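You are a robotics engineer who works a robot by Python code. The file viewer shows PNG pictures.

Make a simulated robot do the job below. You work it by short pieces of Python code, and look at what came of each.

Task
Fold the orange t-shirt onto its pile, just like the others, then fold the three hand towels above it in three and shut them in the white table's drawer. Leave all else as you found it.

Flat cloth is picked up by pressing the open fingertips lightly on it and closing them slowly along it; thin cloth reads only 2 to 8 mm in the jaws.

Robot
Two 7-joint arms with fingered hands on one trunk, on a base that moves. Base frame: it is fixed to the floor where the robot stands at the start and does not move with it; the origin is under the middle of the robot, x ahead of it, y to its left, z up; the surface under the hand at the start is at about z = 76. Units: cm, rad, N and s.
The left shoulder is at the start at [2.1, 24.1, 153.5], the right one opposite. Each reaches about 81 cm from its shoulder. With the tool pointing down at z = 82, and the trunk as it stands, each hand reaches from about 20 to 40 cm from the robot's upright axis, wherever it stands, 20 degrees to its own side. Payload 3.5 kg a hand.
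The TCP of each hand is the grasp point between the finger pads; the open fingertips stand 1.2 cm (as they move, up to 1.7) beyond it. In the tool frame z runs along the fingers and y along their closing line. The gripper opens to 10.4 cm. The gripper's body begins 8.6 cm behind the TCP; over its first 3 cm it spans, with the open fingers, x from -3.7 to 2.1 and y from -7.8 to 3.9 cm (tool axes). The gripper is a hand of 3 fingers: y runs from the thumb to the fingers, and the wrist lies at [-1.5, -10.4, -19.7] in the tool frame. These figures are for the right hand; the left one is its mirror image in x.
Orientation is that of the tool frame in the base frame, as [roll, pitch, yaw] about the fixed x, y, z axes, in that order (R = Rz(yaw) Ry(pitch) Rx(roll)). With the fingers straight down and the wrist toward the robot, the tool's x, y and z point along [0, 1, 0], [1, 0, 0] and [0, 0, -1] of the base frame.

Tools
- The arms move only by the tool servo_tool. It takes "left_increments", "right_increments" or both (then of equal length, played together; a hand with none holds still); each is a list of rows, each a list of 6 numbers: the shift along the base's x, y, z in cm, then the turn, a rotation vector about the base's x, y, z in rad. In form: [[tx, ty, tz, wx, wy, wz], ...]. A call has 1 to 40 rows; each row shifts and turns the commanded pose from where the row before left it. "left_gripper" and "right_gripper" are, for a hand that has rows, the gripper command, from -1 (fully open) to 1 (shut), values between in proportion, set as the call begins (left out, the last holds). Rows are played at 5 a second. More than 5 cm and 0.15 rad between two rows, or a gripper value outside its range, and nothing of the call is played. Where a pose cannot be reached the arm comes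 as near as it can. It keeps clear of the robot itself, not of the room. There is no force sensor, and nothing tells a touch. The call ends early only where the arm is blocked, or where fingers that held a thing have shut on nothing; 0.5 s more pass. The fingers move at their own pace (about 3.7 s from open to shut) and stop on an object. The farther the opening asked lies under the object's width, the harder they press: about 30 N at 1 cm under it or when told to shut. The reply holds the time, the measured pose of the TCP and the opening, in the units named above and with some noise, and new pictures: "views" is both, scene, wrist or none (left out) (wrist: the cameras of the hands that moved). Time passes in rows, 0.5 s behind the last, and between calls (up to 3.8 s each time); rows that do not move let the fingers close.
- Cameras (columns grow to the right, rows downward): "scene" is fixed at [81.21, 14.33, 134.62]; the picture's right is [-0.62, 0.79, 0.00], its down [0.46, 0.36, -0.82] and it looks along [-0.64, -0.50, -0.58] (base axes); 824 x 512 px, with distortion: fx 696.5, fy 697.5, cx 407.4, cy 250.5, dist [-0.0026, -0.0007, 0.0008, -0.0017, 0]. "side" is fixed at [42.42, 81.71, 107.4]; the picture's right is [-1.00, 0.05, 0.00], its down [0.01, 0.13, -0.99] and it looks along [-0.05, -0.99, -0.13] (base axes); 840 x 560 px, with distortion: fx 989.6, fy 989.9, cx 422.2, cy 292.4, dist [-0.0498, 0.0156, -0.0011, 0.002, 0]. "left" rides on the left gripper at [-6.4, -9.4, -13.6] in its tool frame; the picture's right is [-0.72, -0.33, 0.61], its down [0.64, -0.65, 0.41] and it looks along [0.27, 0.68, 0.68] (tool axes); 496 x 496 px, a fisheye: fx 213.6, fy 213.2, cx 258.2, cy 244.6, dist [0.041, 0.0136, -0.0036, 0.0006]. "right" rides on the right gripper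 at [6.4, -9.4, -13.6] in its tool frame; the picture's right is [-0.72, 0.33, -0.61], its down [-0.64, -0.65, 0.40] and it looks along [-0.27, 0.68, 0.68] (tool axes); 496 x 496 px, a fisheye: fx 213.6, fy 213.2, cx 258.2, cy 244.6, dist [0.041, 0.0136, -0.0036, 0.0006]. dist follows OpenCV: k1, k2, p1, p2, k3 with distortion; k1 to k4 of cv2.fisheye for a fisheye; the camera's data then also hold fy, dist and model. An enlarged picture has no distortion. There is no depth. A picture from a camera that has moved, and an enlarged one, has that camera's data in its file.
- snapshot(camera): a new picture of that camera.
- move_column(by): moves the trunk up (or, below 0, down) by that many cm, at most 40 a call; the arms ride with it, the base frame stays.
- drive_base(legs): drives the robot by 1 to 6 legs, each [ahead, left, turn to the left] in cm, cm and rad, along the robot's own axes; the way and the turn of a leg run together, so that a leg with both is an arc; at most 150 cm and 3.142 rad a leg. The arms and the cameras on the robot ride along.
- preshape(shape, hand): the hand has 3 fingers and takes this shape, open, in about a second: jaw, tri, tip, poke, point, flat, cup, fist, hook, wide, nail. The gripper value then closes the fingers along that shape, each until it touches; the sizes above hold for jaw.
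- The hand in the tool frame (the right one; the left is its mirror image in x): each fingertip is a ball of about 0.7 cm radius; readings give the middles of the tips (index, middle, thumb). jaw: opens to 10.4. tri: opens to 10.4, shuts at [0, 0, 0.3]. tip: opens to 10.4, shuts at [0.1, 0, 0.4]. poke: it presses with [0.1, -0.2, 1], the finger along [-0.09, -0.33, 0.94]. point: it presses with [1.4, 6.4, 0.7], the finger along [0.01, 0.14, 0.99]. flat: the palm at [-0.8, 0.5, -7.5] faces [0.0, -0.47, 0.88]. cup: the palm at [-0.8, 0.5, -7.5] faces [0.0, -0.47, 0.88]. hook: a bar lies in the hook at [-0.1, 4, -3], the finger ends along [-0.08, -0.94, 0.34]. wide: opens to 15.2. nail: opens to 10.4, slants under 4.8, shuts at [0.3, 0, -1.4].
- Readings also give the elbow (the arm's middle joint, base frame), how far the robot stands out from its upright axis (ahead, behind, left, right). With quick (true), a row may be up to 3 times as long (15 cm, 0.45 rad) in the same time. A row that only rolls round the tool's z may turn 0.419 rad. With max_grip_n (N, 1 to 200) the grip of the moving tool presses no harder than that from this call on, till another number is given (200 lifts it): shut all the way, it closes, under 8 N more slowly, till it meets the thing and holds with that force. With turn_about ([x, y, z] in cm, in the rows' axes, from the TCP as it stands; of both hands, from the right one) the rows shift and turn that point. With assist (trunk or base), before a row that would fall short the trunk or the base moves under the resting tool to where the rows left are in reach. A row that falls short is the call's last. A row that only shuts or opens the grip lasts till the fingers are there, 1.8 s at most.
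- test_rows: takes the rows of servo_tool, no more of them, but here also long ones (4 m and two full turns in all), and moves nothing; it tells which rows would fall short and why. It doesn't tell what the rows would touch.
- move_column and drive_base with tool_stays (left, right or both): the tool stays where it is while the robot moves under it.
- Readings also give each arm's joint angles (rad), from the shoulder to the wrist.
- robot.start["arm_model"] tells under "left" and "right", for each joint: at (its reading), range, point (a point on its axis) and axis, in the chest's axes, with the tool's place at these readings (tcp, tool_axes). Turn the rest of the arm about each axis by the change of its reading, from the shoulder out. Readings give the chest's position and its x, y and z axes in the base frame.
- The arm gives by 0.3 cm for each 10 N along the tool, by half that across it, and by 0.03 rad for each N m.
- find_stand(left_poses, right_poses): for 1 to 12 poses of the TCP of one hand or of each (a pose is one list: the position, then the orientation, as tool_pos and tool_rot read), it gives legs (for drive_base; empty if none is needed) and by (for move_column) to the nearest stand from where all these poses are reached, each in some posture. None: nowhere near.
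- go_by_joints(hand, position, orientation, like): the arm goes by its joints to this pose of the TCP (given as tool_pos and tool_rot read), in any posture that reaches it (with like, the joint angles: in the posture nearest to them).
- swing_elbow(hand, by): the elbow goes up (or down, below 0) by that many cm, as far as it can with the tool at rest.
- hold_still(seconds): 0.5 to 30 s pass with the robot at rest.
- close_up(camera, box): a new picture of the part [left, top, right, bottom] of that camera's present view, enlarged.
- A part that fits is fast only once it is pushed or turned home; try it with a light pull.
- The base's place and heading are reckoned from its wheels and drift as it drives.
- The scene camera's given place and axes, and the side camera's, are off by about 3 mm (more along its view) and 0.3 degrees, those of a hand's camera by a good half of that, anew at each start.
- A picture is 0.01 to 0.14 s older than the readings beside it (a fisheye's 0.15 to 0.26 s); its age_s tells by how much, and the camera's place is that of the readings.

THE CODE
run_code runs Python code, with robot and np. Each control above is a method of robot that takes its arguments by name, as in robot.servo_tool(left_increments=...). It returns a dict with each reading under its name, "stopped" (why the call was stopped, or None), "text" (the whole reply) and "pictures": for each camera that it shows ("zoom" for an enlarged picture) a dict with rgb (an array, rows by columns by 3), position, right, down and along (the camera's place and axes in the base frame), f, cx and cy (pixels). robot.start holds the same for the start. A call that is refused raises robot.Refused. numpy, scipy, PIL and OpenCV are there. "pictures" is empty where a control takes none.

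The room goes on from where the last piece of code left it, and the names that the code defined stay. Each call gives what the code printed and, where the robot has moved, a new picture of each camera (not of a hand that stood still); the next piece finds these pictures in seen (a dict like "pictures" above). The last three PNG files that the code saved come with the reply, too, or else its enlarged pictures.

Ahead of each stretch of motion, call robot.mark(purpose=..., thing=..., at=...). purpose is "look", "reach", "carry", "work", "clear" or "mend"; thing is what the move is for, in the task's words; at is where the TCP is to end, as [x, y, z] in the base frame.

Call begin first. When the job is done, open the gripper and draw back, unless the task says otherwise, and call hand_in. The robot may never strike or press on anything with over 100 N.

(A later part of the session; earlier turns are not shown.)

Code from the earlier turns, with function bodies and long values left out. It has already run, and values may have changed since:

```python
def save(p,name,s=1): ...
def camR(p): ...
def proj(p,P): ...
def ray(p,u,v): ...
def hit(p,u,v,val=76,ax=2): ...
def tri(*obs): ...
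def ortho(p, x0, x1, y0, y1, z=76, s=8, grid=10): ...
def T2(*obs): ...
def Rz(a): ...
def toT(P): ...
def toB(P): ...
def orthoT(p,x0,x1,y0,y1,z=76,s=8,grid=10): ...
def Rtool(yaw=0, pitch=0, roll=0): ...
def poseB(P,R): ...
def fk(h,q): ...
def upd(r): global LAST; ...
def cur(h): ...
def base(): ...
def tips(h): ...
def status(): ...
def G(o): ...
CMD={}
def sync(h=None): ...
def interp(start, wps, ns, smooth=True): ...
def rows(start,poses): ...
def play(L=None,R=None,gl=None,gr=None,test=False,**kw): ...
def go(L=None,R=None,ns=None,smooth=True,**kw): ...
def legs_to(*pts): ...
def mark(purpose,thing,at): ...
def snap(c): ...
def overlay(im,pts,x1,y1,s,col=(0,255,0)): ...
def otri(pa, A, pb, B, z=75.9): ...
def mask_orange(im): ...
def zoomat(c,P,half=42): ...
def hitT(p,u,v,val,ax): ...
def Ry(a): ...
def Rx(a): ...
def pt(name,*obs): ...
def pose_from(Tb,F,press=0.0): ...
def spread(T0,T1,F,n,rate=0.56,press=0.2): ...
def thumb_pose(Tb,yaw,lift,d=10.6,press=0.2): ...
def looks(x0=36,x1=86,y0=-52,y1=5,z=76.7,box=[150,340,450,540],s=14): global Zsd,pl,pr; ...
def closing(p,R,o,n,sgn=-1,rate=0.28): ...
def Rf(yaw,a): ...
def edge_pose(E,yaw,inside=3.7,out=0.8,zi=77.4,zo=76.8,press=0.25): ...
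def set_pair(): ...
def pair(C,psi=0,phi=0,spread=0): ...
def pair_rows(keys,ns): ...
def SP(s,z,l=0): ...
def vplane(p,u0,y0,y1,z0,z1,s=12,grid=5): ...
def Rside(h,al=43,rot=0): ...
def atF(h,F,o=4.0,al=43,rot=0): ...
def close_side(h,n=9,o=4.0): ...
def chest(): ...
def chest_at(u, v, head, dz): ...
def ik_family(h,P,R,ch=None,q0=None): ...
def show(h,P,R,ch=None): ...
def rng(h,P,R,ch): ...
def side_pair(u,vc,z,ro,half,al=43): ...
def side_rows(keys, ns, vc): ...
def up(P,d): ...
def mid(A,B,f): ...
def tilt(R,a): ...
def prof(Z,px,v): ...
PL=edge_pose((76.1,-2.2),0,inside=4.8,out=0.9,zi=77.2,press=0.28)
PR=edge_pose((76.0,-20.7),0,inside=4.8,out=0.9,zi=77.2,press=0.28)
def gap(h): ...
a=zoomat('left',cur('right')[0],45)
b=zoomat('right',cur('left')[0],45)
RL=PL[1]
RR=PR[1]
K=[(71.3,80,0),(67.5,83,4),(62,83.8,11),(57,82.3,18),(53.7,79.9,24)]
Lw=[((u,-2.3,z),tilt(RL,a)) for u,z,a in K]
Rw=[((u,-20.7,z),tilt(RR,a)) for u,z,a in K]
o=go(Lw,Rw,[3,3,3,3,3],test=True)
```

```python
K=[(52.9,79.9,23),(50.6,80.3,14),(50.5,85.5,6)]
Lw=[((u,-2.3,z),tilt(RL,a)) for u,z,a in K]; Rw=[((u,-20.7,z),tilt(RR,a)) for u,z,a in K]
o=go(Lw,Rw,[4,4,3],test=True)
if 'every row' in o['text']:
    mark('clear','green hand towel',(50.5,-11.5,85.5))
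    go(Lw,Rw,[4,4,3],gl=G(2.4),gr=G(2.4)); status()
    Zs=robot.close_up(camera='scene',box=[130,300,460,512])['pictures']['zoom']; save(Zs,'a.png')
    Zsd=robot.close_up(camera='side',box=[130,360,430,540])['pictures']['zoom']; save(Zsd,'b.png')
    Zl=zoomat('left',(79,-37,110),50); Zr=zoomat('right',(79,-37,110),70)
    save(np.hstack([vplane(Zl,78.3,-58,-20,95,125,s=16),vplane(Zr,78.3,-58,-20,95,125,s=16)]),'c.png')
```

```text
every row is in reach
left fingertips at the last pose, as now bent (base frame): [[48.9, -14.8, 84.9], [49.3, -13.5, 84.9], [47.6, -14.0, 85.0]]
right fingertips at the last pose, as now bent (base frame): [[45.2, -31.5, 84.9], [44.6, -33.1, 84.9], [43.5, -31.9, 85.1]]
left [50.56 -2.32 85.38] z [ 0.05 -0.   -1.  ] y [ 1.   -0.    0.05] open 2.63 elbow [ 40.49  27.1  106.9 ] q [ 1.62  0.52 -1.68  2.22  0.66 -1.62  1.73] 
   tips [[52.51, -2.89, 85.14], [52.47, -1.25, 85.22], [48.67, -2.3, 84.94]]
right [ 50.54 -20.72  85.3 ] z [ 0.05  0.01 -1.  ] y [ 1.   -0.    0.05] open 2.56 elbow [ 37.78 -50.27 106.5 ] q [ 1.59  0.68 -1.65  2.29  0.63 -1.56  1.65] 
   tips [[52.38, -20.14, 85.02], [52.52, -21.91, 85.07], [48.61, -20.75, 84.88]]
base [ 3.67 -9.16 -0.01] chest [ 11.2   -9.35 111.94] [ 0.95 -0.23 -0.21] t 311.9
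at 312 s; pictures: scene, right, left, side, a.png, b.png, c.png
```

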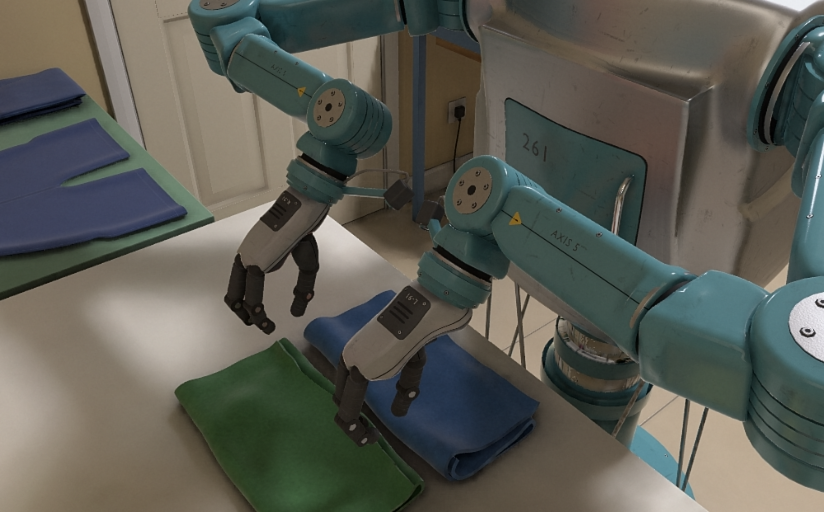

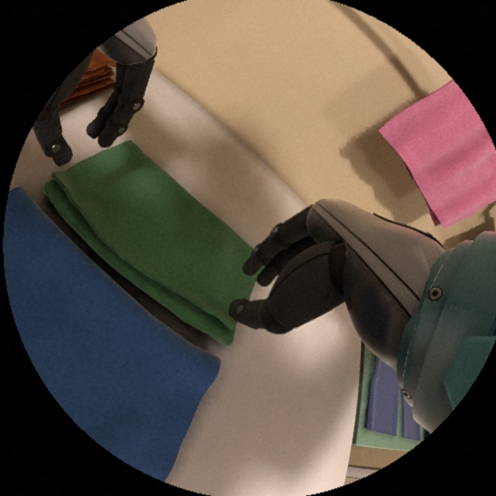

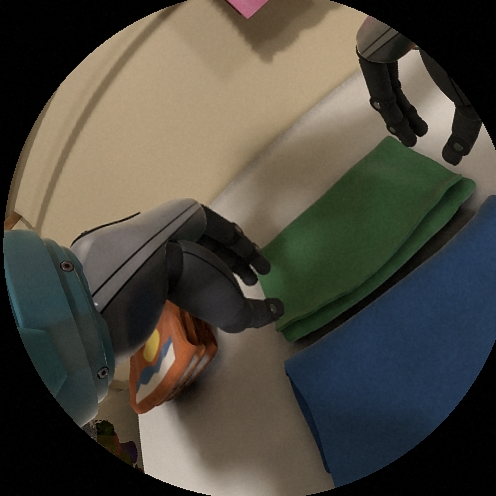

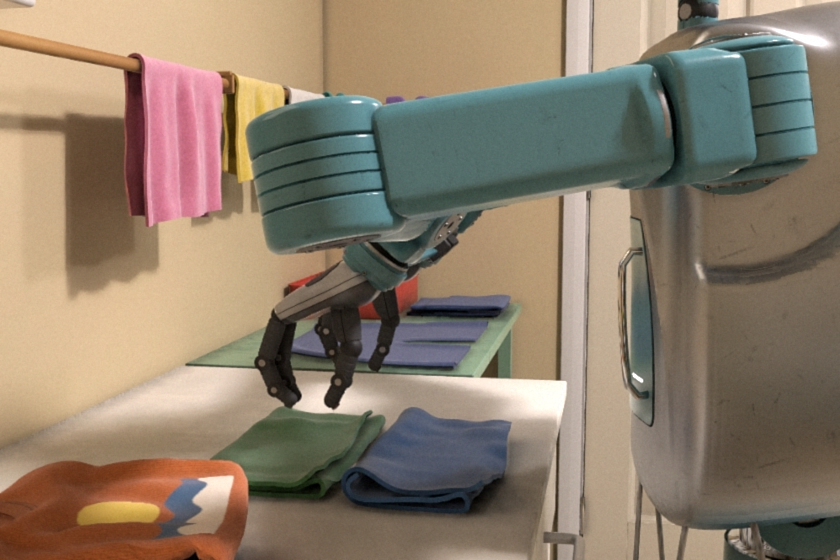

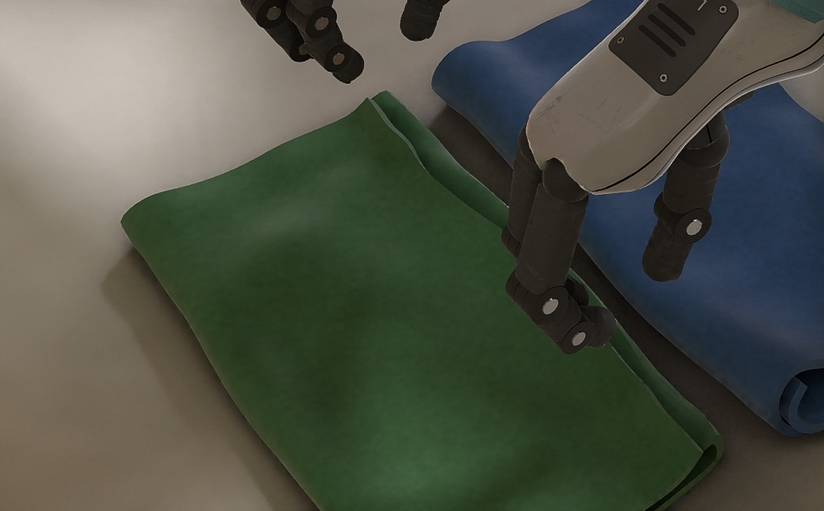

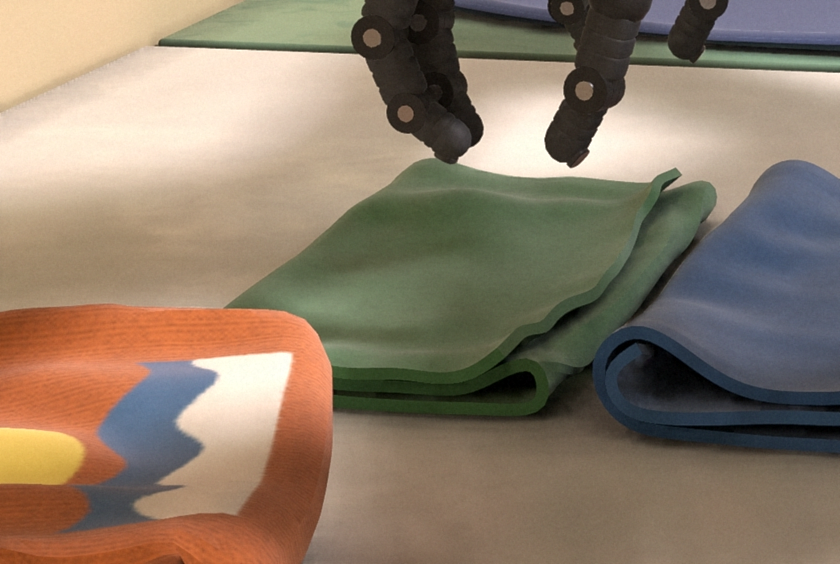

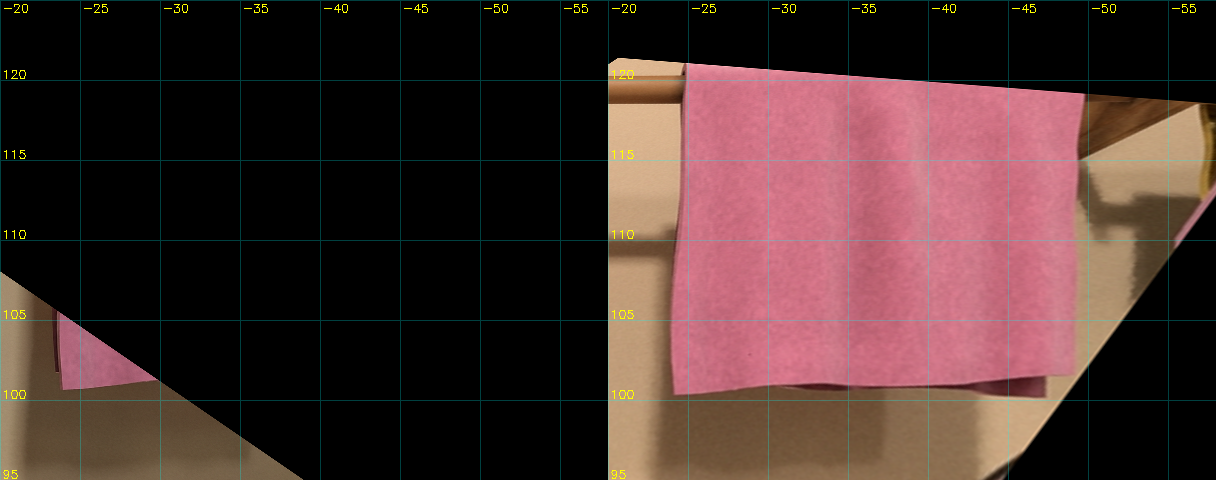

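```python
mark('reach','pink hand towel',(77.5,-36.7,103))
upd(robot.move_column(by=8.5)); sync()
upd(robot.drive_base(legs=legs_to((-1.2,-38.0,0)))); sync(); status()
Zl=zoomat('left',(79,-37,110),62); Zr=zoomat('right',(79,-40,112),70)
save(np.hstack([vplane(Zl,78.3,-62,-20,95,127,s=14),vplane(Zr,78.3,-62,-20,95,127,s=14)]),'a.png')
save(snap('right'),'b.png')
```

```text
left [ 45.72 -30.06  93.89] z [ 0.05  0.   -1.  ] y [ 1.   -0.    0.05] open 2.63 elbow [ 28.4   -3.06 103.  ] q [ 1.01  0.43 -1.1   2.12  0.36 -1.81  1.2 ] 
   tips [[47.68, -30.62, 93.65], [47.63, -28.98, 93.73], [43.83, -30.04, 93.45]]
right [ 45.78 -48.52  93.8 ] z [ 0.05  0.   -1.  ] y [1.   0.   0.05] open 2.56 elbow [ 26.51 -75.29 103.5 ] q [ 0.98  0.56 -1.05  2.19  0.41 -1.74  1.17] 
   tips [[47.62, -47.94, 93.52], [47.76, -49.71, 93.58], [43.85, -48.55, 93.37]]
base [ -1.23 -37.19  -0.01] chest [  3.53 -37.23 120.46] [ 0.96 -0.23 -0.13] t 315.9
at 316 s; pictures: scene, right, left, side, a.png, b.png
```

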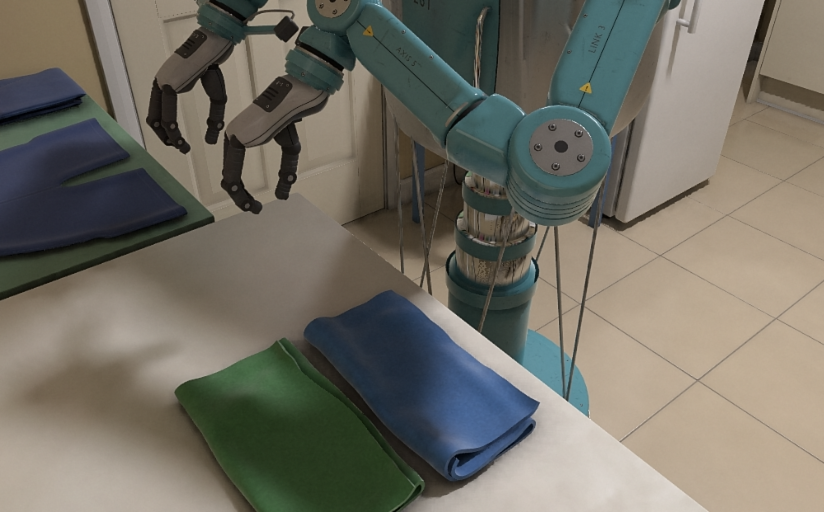

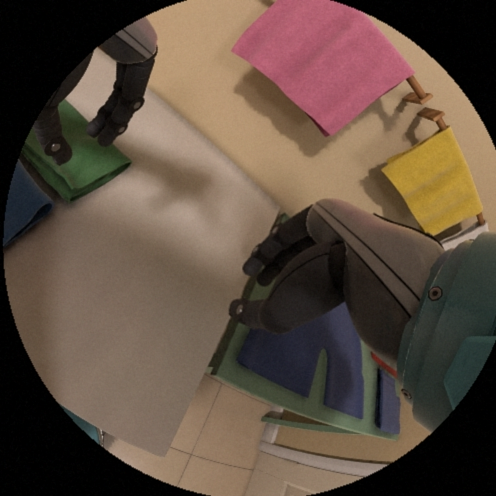

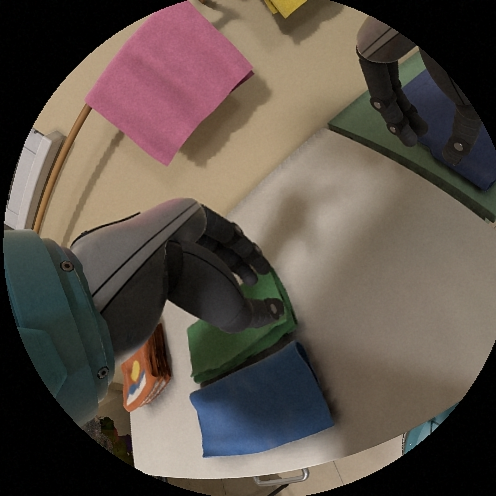

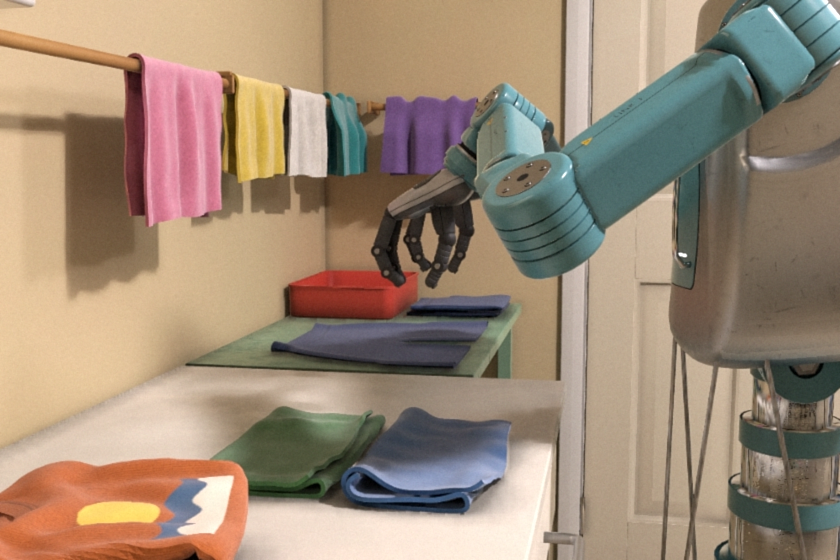

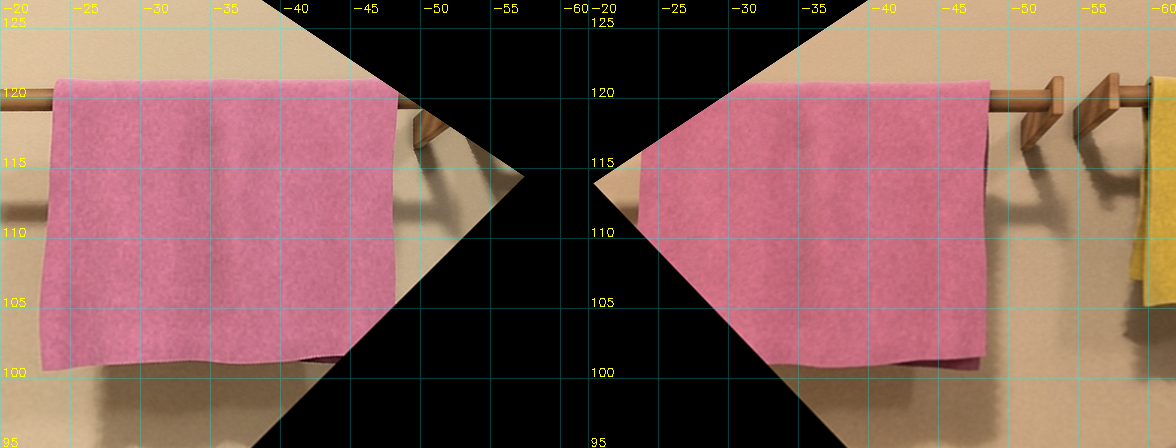

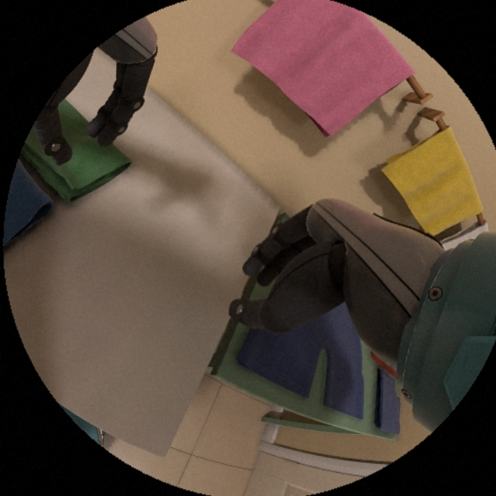

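```python
HL=atF('left',(74.5,-21.6,114.6)); HR=atF('right',(74.5,-50.2,114.6))
Lw=[((53,-28.5,102),mid(CMD['left'][1],HL[1],.35)),((62,-25.5,110.5),mid(CMD['left'][1],HL[1],.75)),HL]
Rw=[((53,-48.7,102),mid(CMD['right'][1],HR[1],.35)),((62,-48.7,110.5),mid(CMD['right'][1],HR[1],.75)),HR]
o=go(Lw,Rw,[5,6,5],test=True)
if 'every row' in o['text']:
    go(Lw,Rw,[5,6,5],gl=G(4),gr=G(4)); status()
    pl=snap('left');pr=snap('right')
    Zl=zoomat('left',(79,-23.5,112),75); Zr=zoomat('right',(79,-48.3,112),75)
    save(np.hstack([Zl['rgb'],Zr['rgb']]),'a.png')
    save(np.hstack([vplane(pl,78.3,-58,-16,95,125,s=15),vplane(pr,78.3,-58,-16,95,125,s=15)]),'b.png')
```

```text
every row is in reach
left fingertips at the last pose, as now bent (base frame): [[66.7, -38.8, 115.2], [66.7, -38.8, 113.5], [63.4, -40.9, 114.6]]
right fingertips at the last pose, as now bent (base frame): [[60.3, -65.5, 115.2], [60.3, -65.6, 113.5], [58.3, -62.2, 114.6]]
left [ 72.32 -23.36 114.6 ] z [ 0.73 -0.68  0.  ] y [0.68 0.73 0.  ] open 4.09 elbow [ 27.72  -8.36 100.1 ] q [ 0.87  0.2  -0.38  1.52 -0.09 -0.65  2.04] 
   tips [[74.39, -21.64, 115.23], [74.43, -21.55, 113.43], [70.69, -25.63, 114.59]]
right [ 72.25 -48.47 114.64] z [ 0.73  0.68 -0.  ] y [ 0.68 -0.73  0.  ] open 3.98 elbow [ 28.23 -65.32 100.59] q [ 0.91  0.17 -0.45  1.5  -0.17 -0.68  2.13] 
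   tips [[74.39, -50.23, 115.21], [74.35, -50.14, 113.49], [70.62, -46.18, 114.65]]
base [ -1.24 -37.24  -0.01] chest [  3.51 -37.26 120.44] [ 0.96 -0.23 -0.13] t 319.5
at 320 s; pictures: scene, right, left, side, a.png, b.png
```

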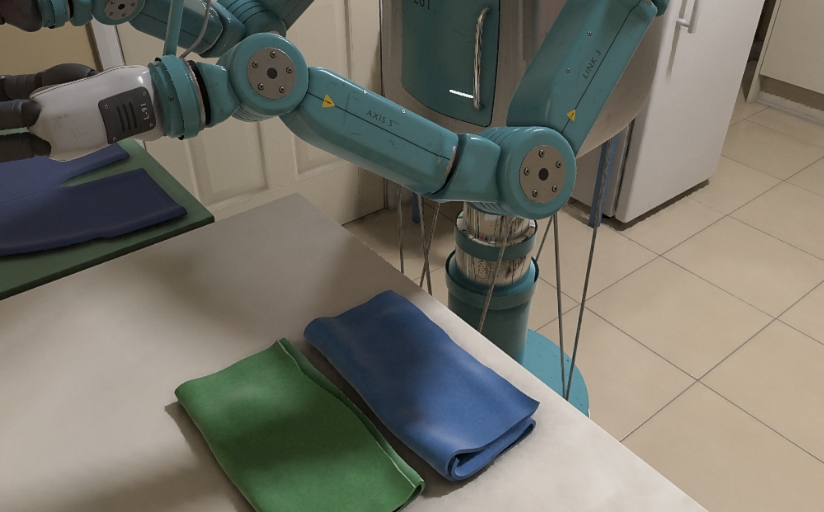

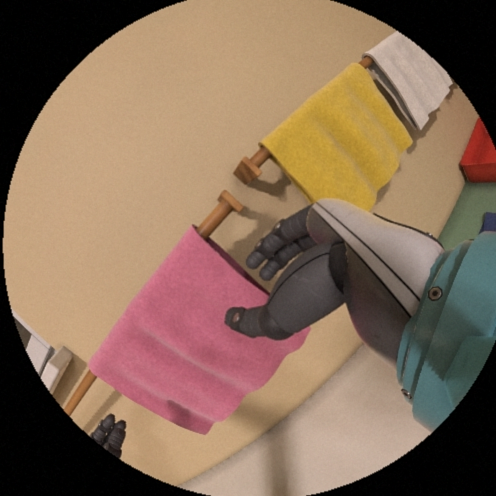

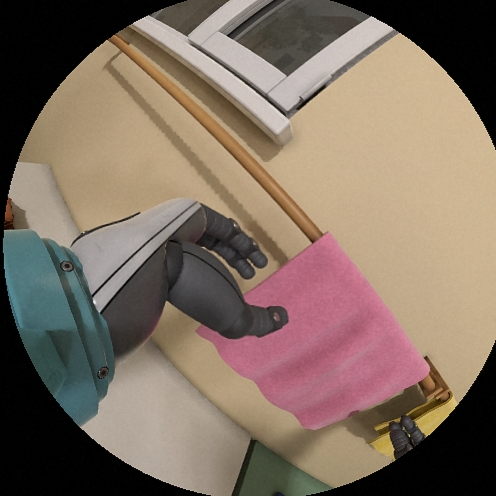

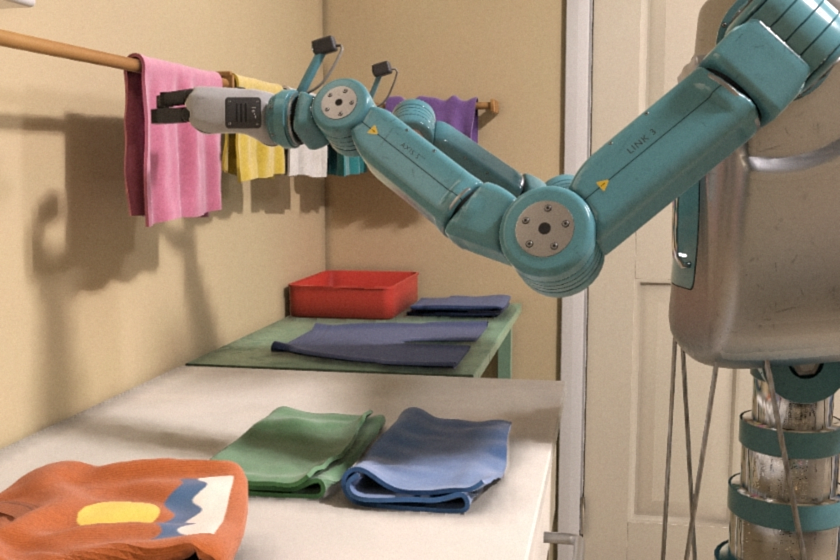

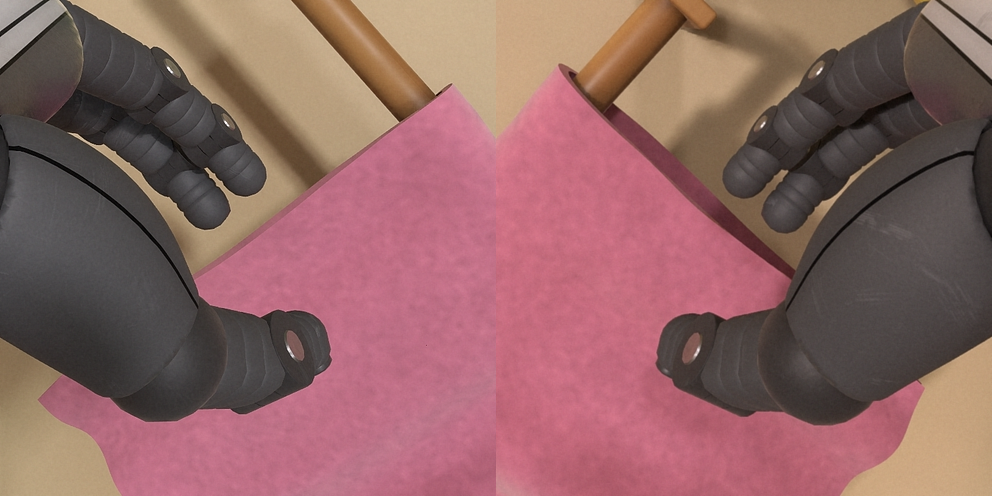

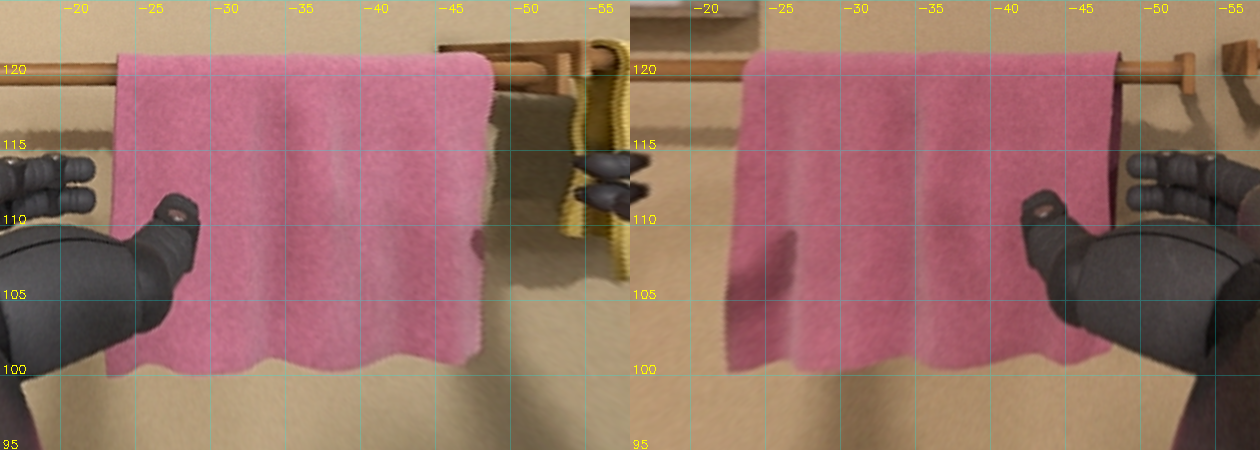

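```python
Lw=[atF('left',(78.1,-22.0,115.1)),atF('left',(79.4,-22.4,115.3)),atF('left',(79.45,-26.0,115.0))]
Rw=[atF('right',(78.1,-49.9,115.0)),atF('right',(79.35,-49.5,115.1)),atF('right',(79.4,-45.7,115.0))]
o=go(Lw,Rw,[3,2,4],test=True)
if 'every row' in o['text']:
    go(Lw,Rw,[3,2,4]); status()
    Zl=zoomat('left',cur('left')[0],70); Zr=zoomat('right',cur('right')[0],70)
    save(np.hstack([Zl['rgb'],Zr['rgb']]),'a.png')
    save(robot.close_up(camera='side',box=[90,30,290,240])['pictures']['zoom'],'b.png')
```

```text
every row is in reach
left fingertips at the last pose, as now bent (base frame): [[71.2, -43.8, 115.6], [71.1, -43.8, 113.9], [66.5, -46.8, 115.0]]
right fingertips at the last pose, as now bent (base frame): [[66.5, -63.0, 115.6], [66.4, -63.0, 113.9], [63.7, -58.2, 115.0]]
left [ 77.26 -27.72 115.02] z [ 0.73 -0.68  0.  ] y [0.68 0.73 0.  ] open 4.09 elbow [ 31.07 -12.9  103.8 ] q [ 1.04  0.05 -0.4   1.19 -0.23 -0.53  2.11] 
   tips [[79.32, -25.99, 115.65], [79.36, -25.91, 113.85], [75.63, -29.99, 115.02]]
right [ 77.23 -43.96 115.02] z [ 0.73  0.68 -0.01] y [ 0.68 -0.73  0.  ] open 3.98 elbow [ 31.19 -59.67 104.3 ] q [ 1.06 -0.02 -0.42  1.14 -0.31 -0.53  2.16] 
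   tips [[79.36, -45.71, 115.6], [79.34, -45.66, 113.91], [75.59, -41.66, 115.03]]
base [ -1.24 -37.24  -0.01] chest [  3.52 -37.25 120.5 ] [ 0.96 -0.23 -0.13] t 321.7
at 324 s; pictures: scene, right, left, side, a.png, b.png
```

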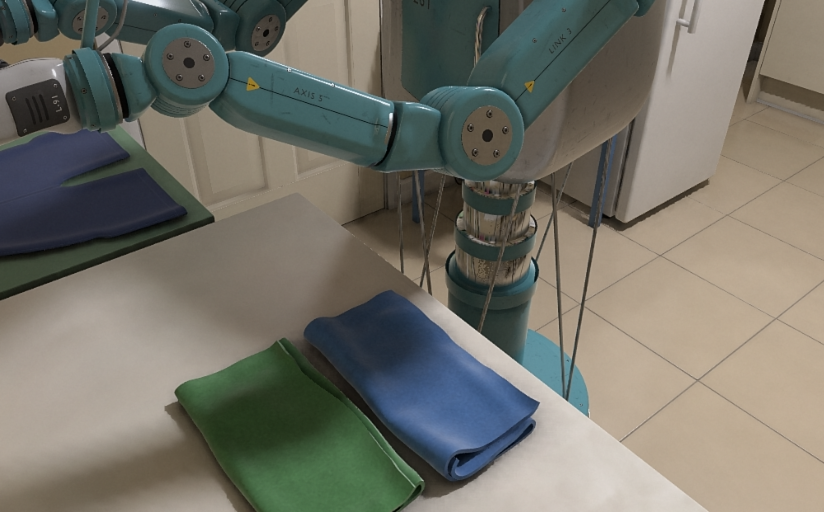

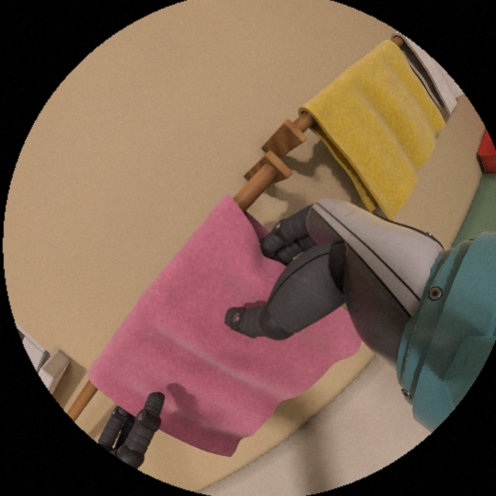

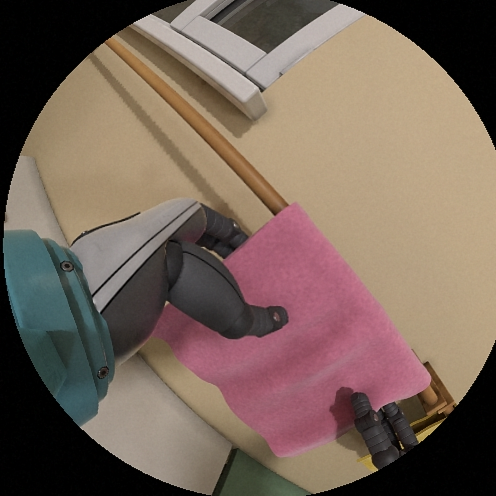

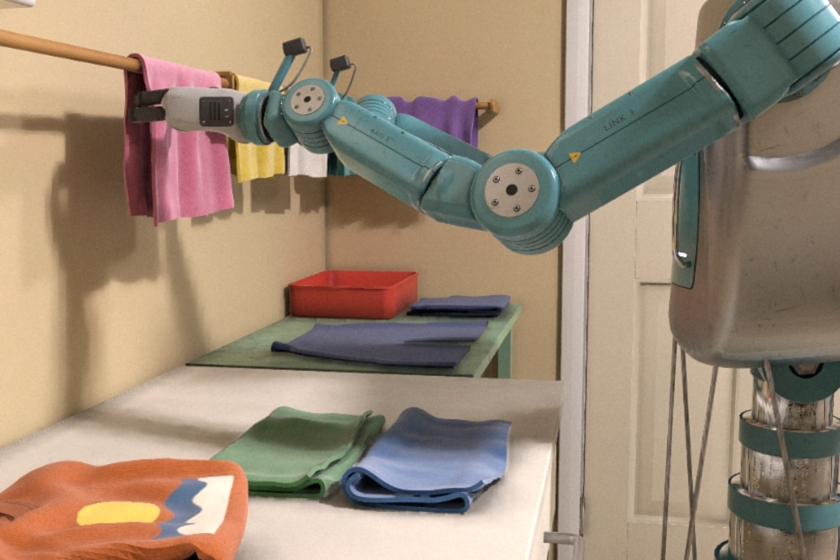

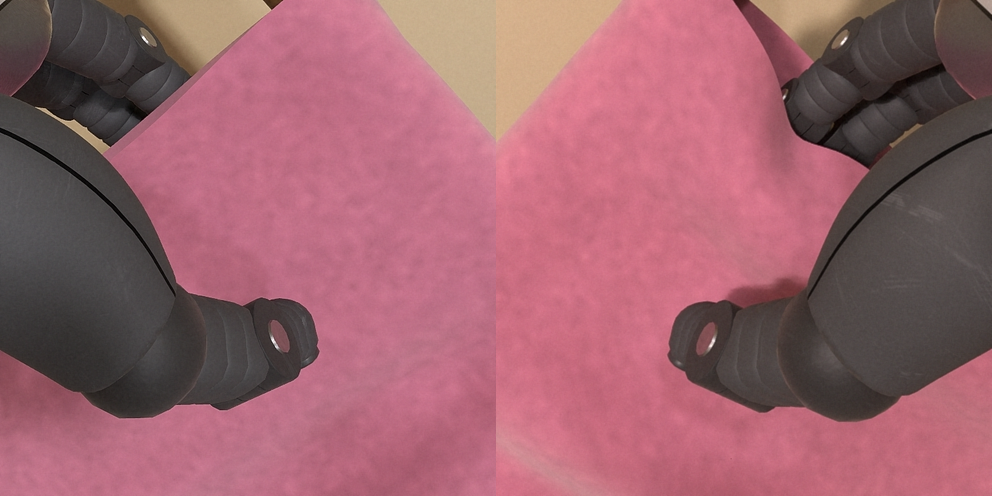

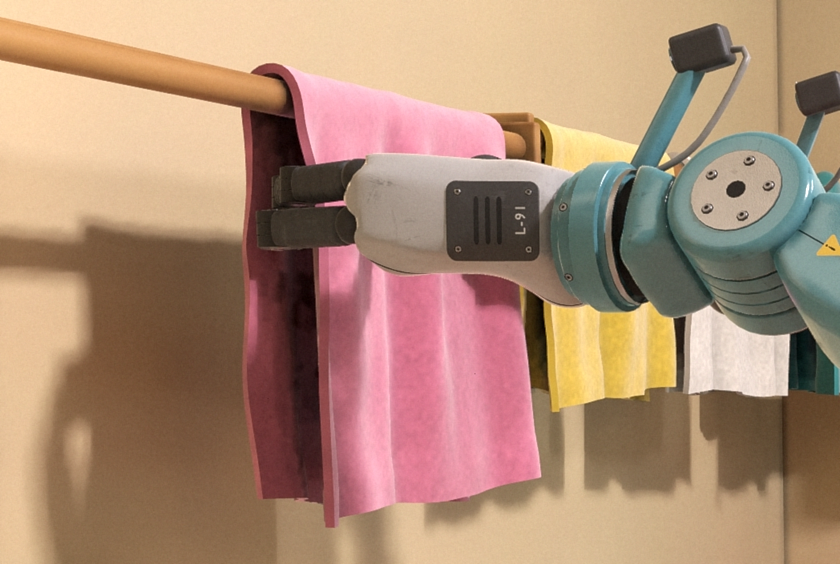

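```python
Lw=[atF('left',(79.3,-25.8,111.5)),atF('left',(78.9,-25.6,102.9))]; Rw=[atF('right',(79.8,-47.0,112)),atF('right',(79.0,-45.5,103.8))]
o=go(Lw,Rw,[3,5],test=True)
if 'every row' in o['text']:
    go(Lw,Rw,[3,5])
    pl=snap('left');pr=snap('right')
    Zl=zoomat('left',cur('left')[0],70); Zr=zoomat('right',cur('right')[0],70)
    save(np.hstack([Zl['rgb'],Zr['rgb']]),'a.png')
    save(np.hstack([vplane(pl,77.6,-58,-16,92,122,s=15),vplane(pr,77.6,-58,-16,92,122,s=15)]),'b.png'); status()
```

```text
every row is in reach
left fingertips at the last pose, as now bent (base frame): [[70.7, -43.3, 103.5], [70.7, -43.2, 101.8], [66.1, -46.3, 102.9]]
right fingertips at the last pose, as now bent (base frame): [[66.2, -62.7, 104.4], [66.1, -62.7, 102.7], [63.4, -57.9, 103.8]]
left [ 76.72 -27.36 102.86] z [ 0.73 -0.68  0.  ] y [0.68 0.73 0.  ] open 4.09 elbow [ 27.92 -15.2   99.9 ] q [ 0.87 -0.04 -0.27  1.   -0.62 -0.21  2.33] 
   tips [[78.78, -25.63, 103.49], [78.82, -25.54, 101.69], [75.09, -29.63, 102.86]]
right [ 76.79 -43.76 103.73] z [ 0.73  0.68 -0.01] y [ 0.68 -0.73  0.  ] open 3.98 elbow [ 28.78 -58.6  101.  ] q [ 0.92 -0.05 -0.4   0.95 -0.81 -0.29  2.6 ] 
   tips [[78.92, -45.52, 104.3], [78.9, -45.46, 102.61], [75.15, -41.47, 103.74]]
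base [ -1.24 -37.24  -0.01] chest [  3.54 -37.25 120.45] [ 0.96 -0.23 -0.13] t 326.4
at 326 s; pictures: scene, right, left, side, a.png, b.png
```

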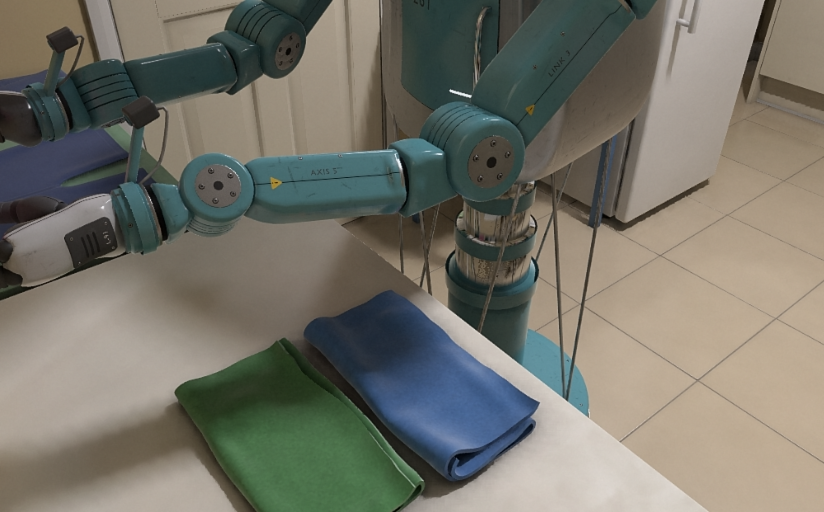

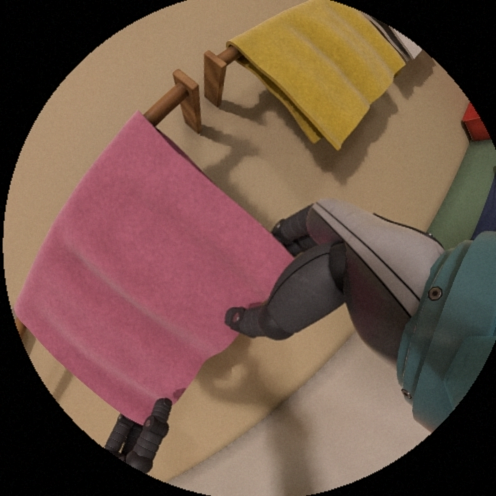

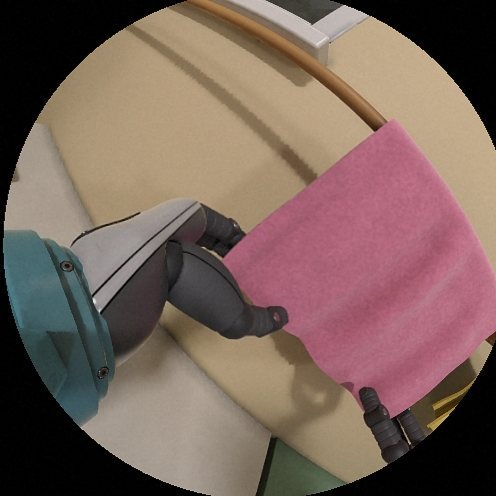

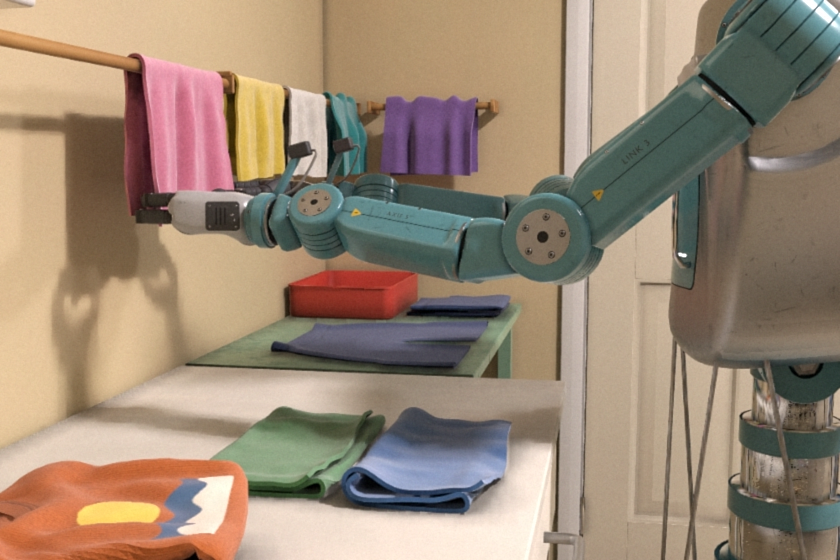

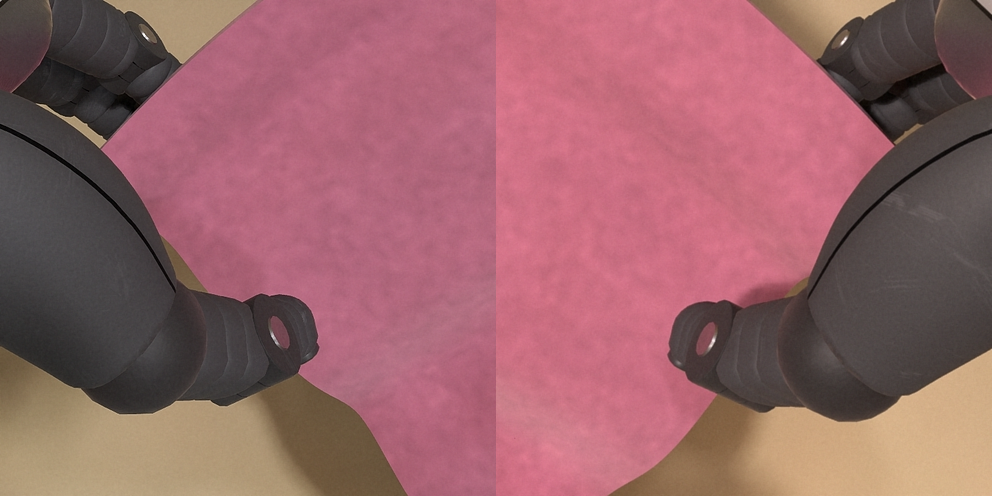

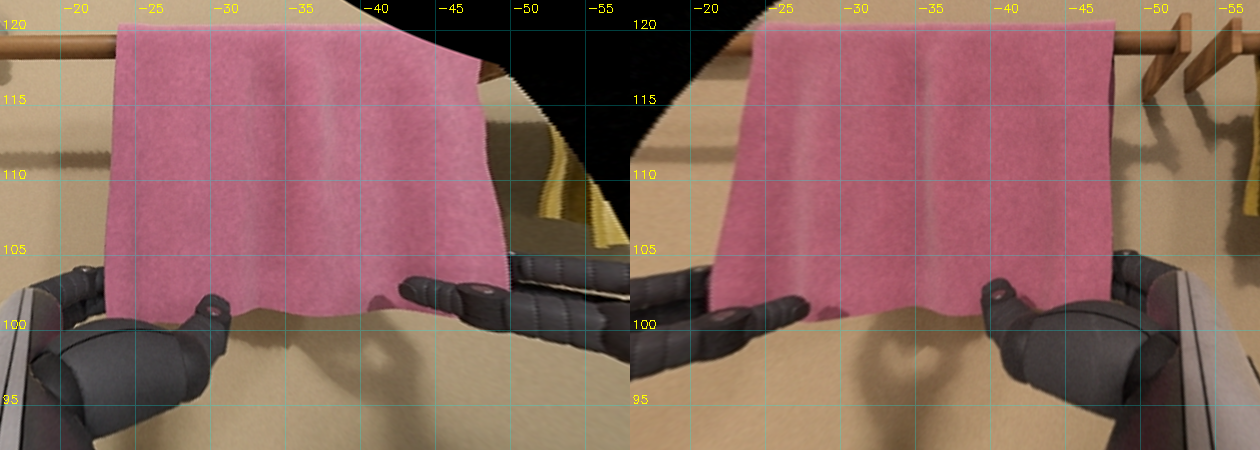

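```python
play(close_side('left'),close_side('right'),gl=1,gr=1); print('gaps',gap('left'),gap('right'))
vc=(CMD['left'][0][1]+CMD['right'][0][1])/2; hf=(CMD['left'][0][1]-CMD['right'][0][1])/2; print(vc,hf)
L,R=side_rows([(72,105,0,hf),(66,110.5,0,hf+.1),(60,116.5,5,hf+.2),(55.5,119,10,hf+.2)],[4,4,5,4],vc)
o=play(L,R,test=True)
if 'every row' in o['text']:
    mark('carry','pink hand towel',(55.5,vc,119))
    play(L,R); status(); print('gaps',gap('left'),gap('right'))
```

```text
gaps 1.57 1.5
-35.55 9.417323165412775
every row is in reach
left fingertips at the last pose, as now bent (base frame): [[48.5, -38.4, 119.6], [48.0, -38.4, 117.8], [47.4, -39.0, 119.0]]
right fingertips at the last pose, as now bent (base frame): [[44.1, -57.0, 119.5], [43.7, -56.9, 117.8], [43.4, -55.9, 118.8]]
left [ 55.48 -26.01 118.95] z [ 0.72 -0.68 -0.13] y [ 0.67  0.73 -0.12] open 0.0 elbow [25.78 -5.43 99.  ] q [ 0.8   0.31 -0.47  2.29 -0.01 -1.47  2.12] 
   tips [[56.09, -26.06, 119.53], [55.63, -26.15, 117.72], [55.27, -26.85, 118.92]]
right [ 55.49 -45.13 118.99] z [ 0.72  0.68 -0.13] y [ 0.67 -0.73 -0.12] open 0.0 elbow [ 27.04 -67.66  99.9 ] q [ 0.87  0.27 -0.59  2.25 -0.08 -1.5   2.19] 
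   tips [[56.12, -45.12, 119.53], [55.89, -45.11, 118.12], [55.24, -44.23, 118.98]]
base [ -1.24 -37.24  -0.01] chest [  3.54 -37.25 120.45] [ 0.96 -0.23 -0.13] t 333.2
gaps 0.98 1.17
at 334 s; pictures: scene, right, left, side
```

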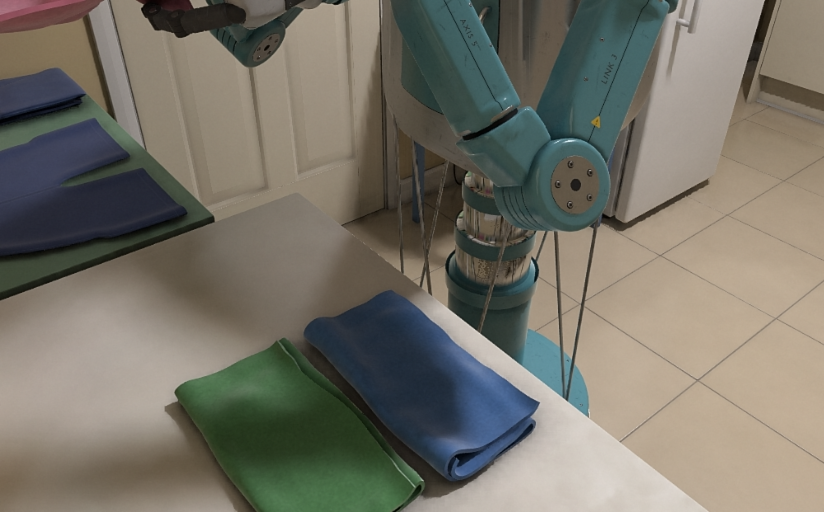

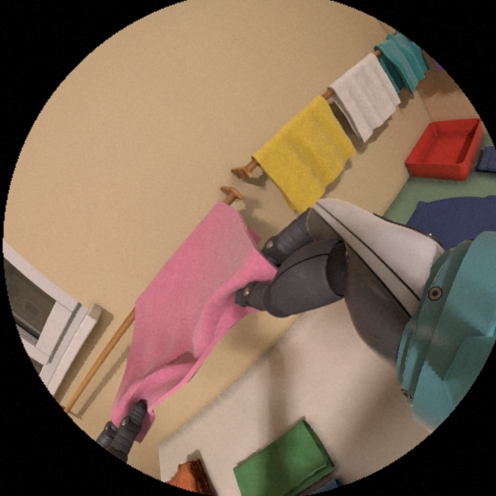

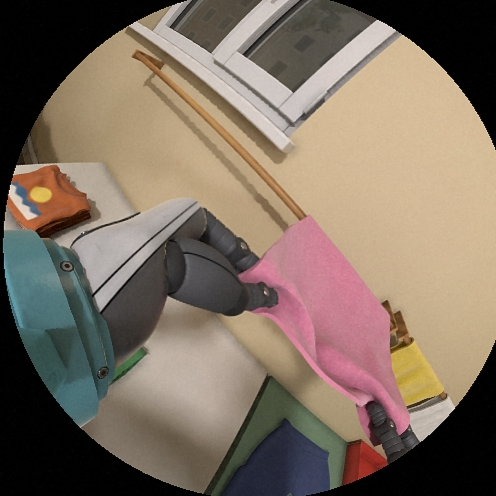

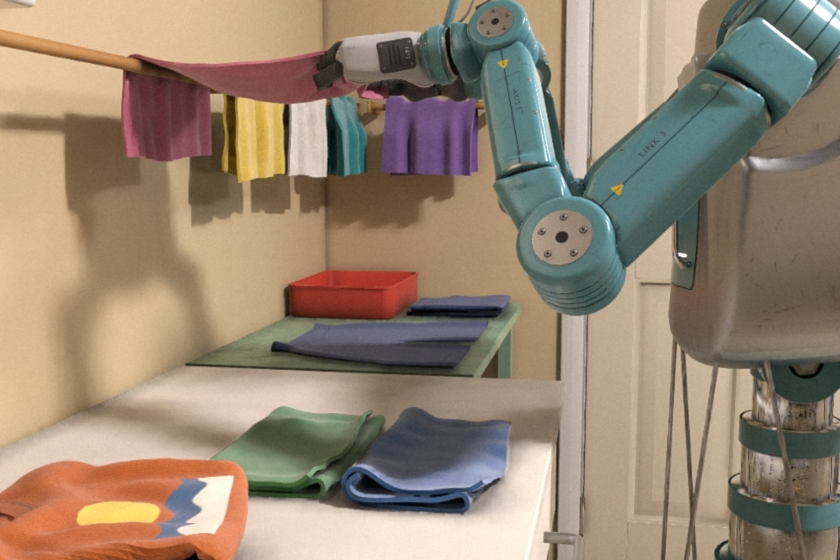

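```python
mark('carry','pink hand towel',(43.5,-37,119))
upd(robot.drive_base(legs=legs_to((-13.5,-38.3,0)))); sync(); status()
```

```text
left [ 43.61 -26.83 118.94] z [ 0.72 -0.68 -0.13] y [ 0.67  0.74 -0.12] open 0.0 elbow [13.77 -6.36 99.  ] q [ 0.8   0.31 -0.47  2.29 -0.02 -1.47  2.12] 
   tips [[44.22, -26.88, 119.52], [43.75, -26.98, 117.71], [43.39, -27.67, 118.91]]
right [ 43.69 -45.96 118.97] z [ 0.72  0.69 -0.13] y [ 0.68 -0.73 -0.12] open 0.0 elbow [ 15.24 -68.64  99.9 ] q [ 0.87  0.27 -0.59  2.24 -0.08 -1.5   2.19] 
   tips [[44.26, -45.92, 119.55], [44.09, -45.94, 118.1], [43.44, -45.06, 118.96]]
base [-12.84 -38.46  -0.  ] chest [ -8.3  -38.24 120.44] [ 0.96 -0.23 -0.13] t 335.6
at 336 s; pictures: scene, right, left, side
```

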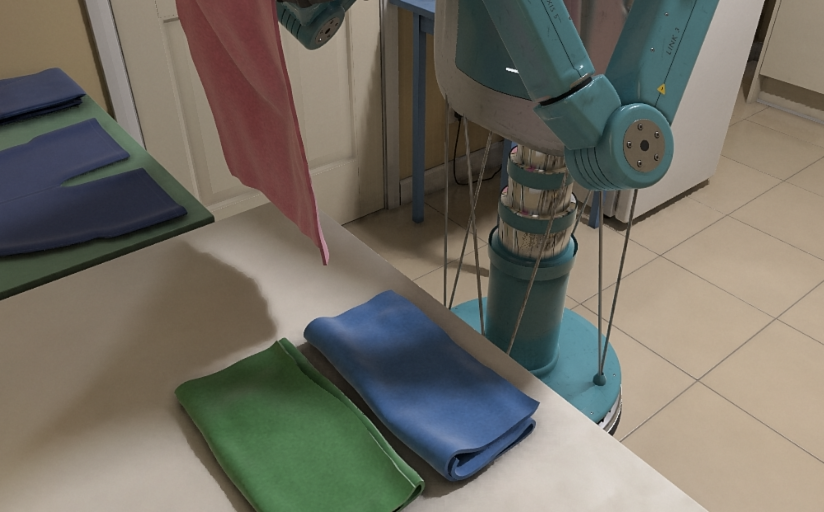

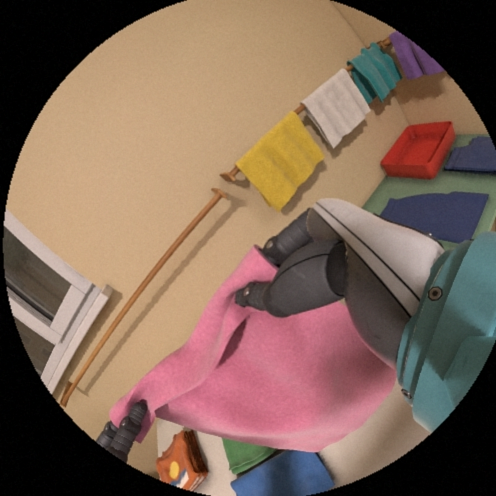

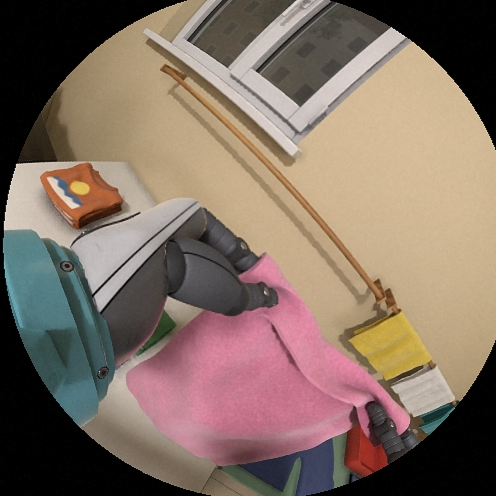

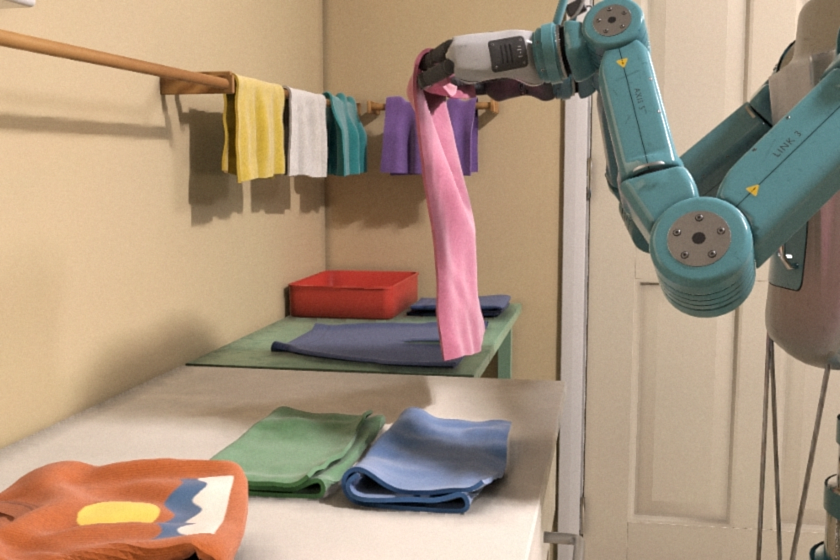

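```python
mark('carry','pink hand towel',(55,-37,119))
upd(robot.drive_base(legs=legs_to((-1.3,-39.0,0)))); sync(); status()
pl=snap('left');pr=snap('right');pd=snap('side');ps=snap('scene')
save(np.hstack([orthoT(pl,25,75,-62,-12,z=76.3,s=12,grid=5),orthoT(pr,25,75,-62,-12,z=76.3,s=12,grid=5)]),'a.png')
save(pd,'b.png'); save(ps,'c.png')
```

```text
left [ 54.88 -27.19 118.92] z [ 0.73 -0.68 -0.13] y [ 0.66  0.74 -0.12] open 0.0 elbow [24.97 -6.76 99.  ] q [ 0.8   0.31 -0.47  2.29 -0.02 -1.47  2.12] 
   tips [[55.49, -27.24, 119.5], [55.03, -27.33, 117.69], [54.67, -28.03, 118.89]]
right [ 55.02 -46.32 118.95] z [ 0.71  0.69 -0.13] y [ 0.68 -0.73 -0.12] open 0.0 elbow [ 26.66 -69.08  99.9 ] q [ 0.87  0.27 -0.59  2.24 -0.08 -1.5   2.19] 
   tips [[55.6, -46.28, 119.53], [55.43, -46.3, 118.08], [54.77, -45.43, 118.94]]
base [ -1.77 -38.66   0.01] chest [  3.   -38.77 120.44] [ 0.97 -0.23 -0.13] t 338.7
at 341 s; pictures: scene, right, left, side, a.png, b.png, c.png
```

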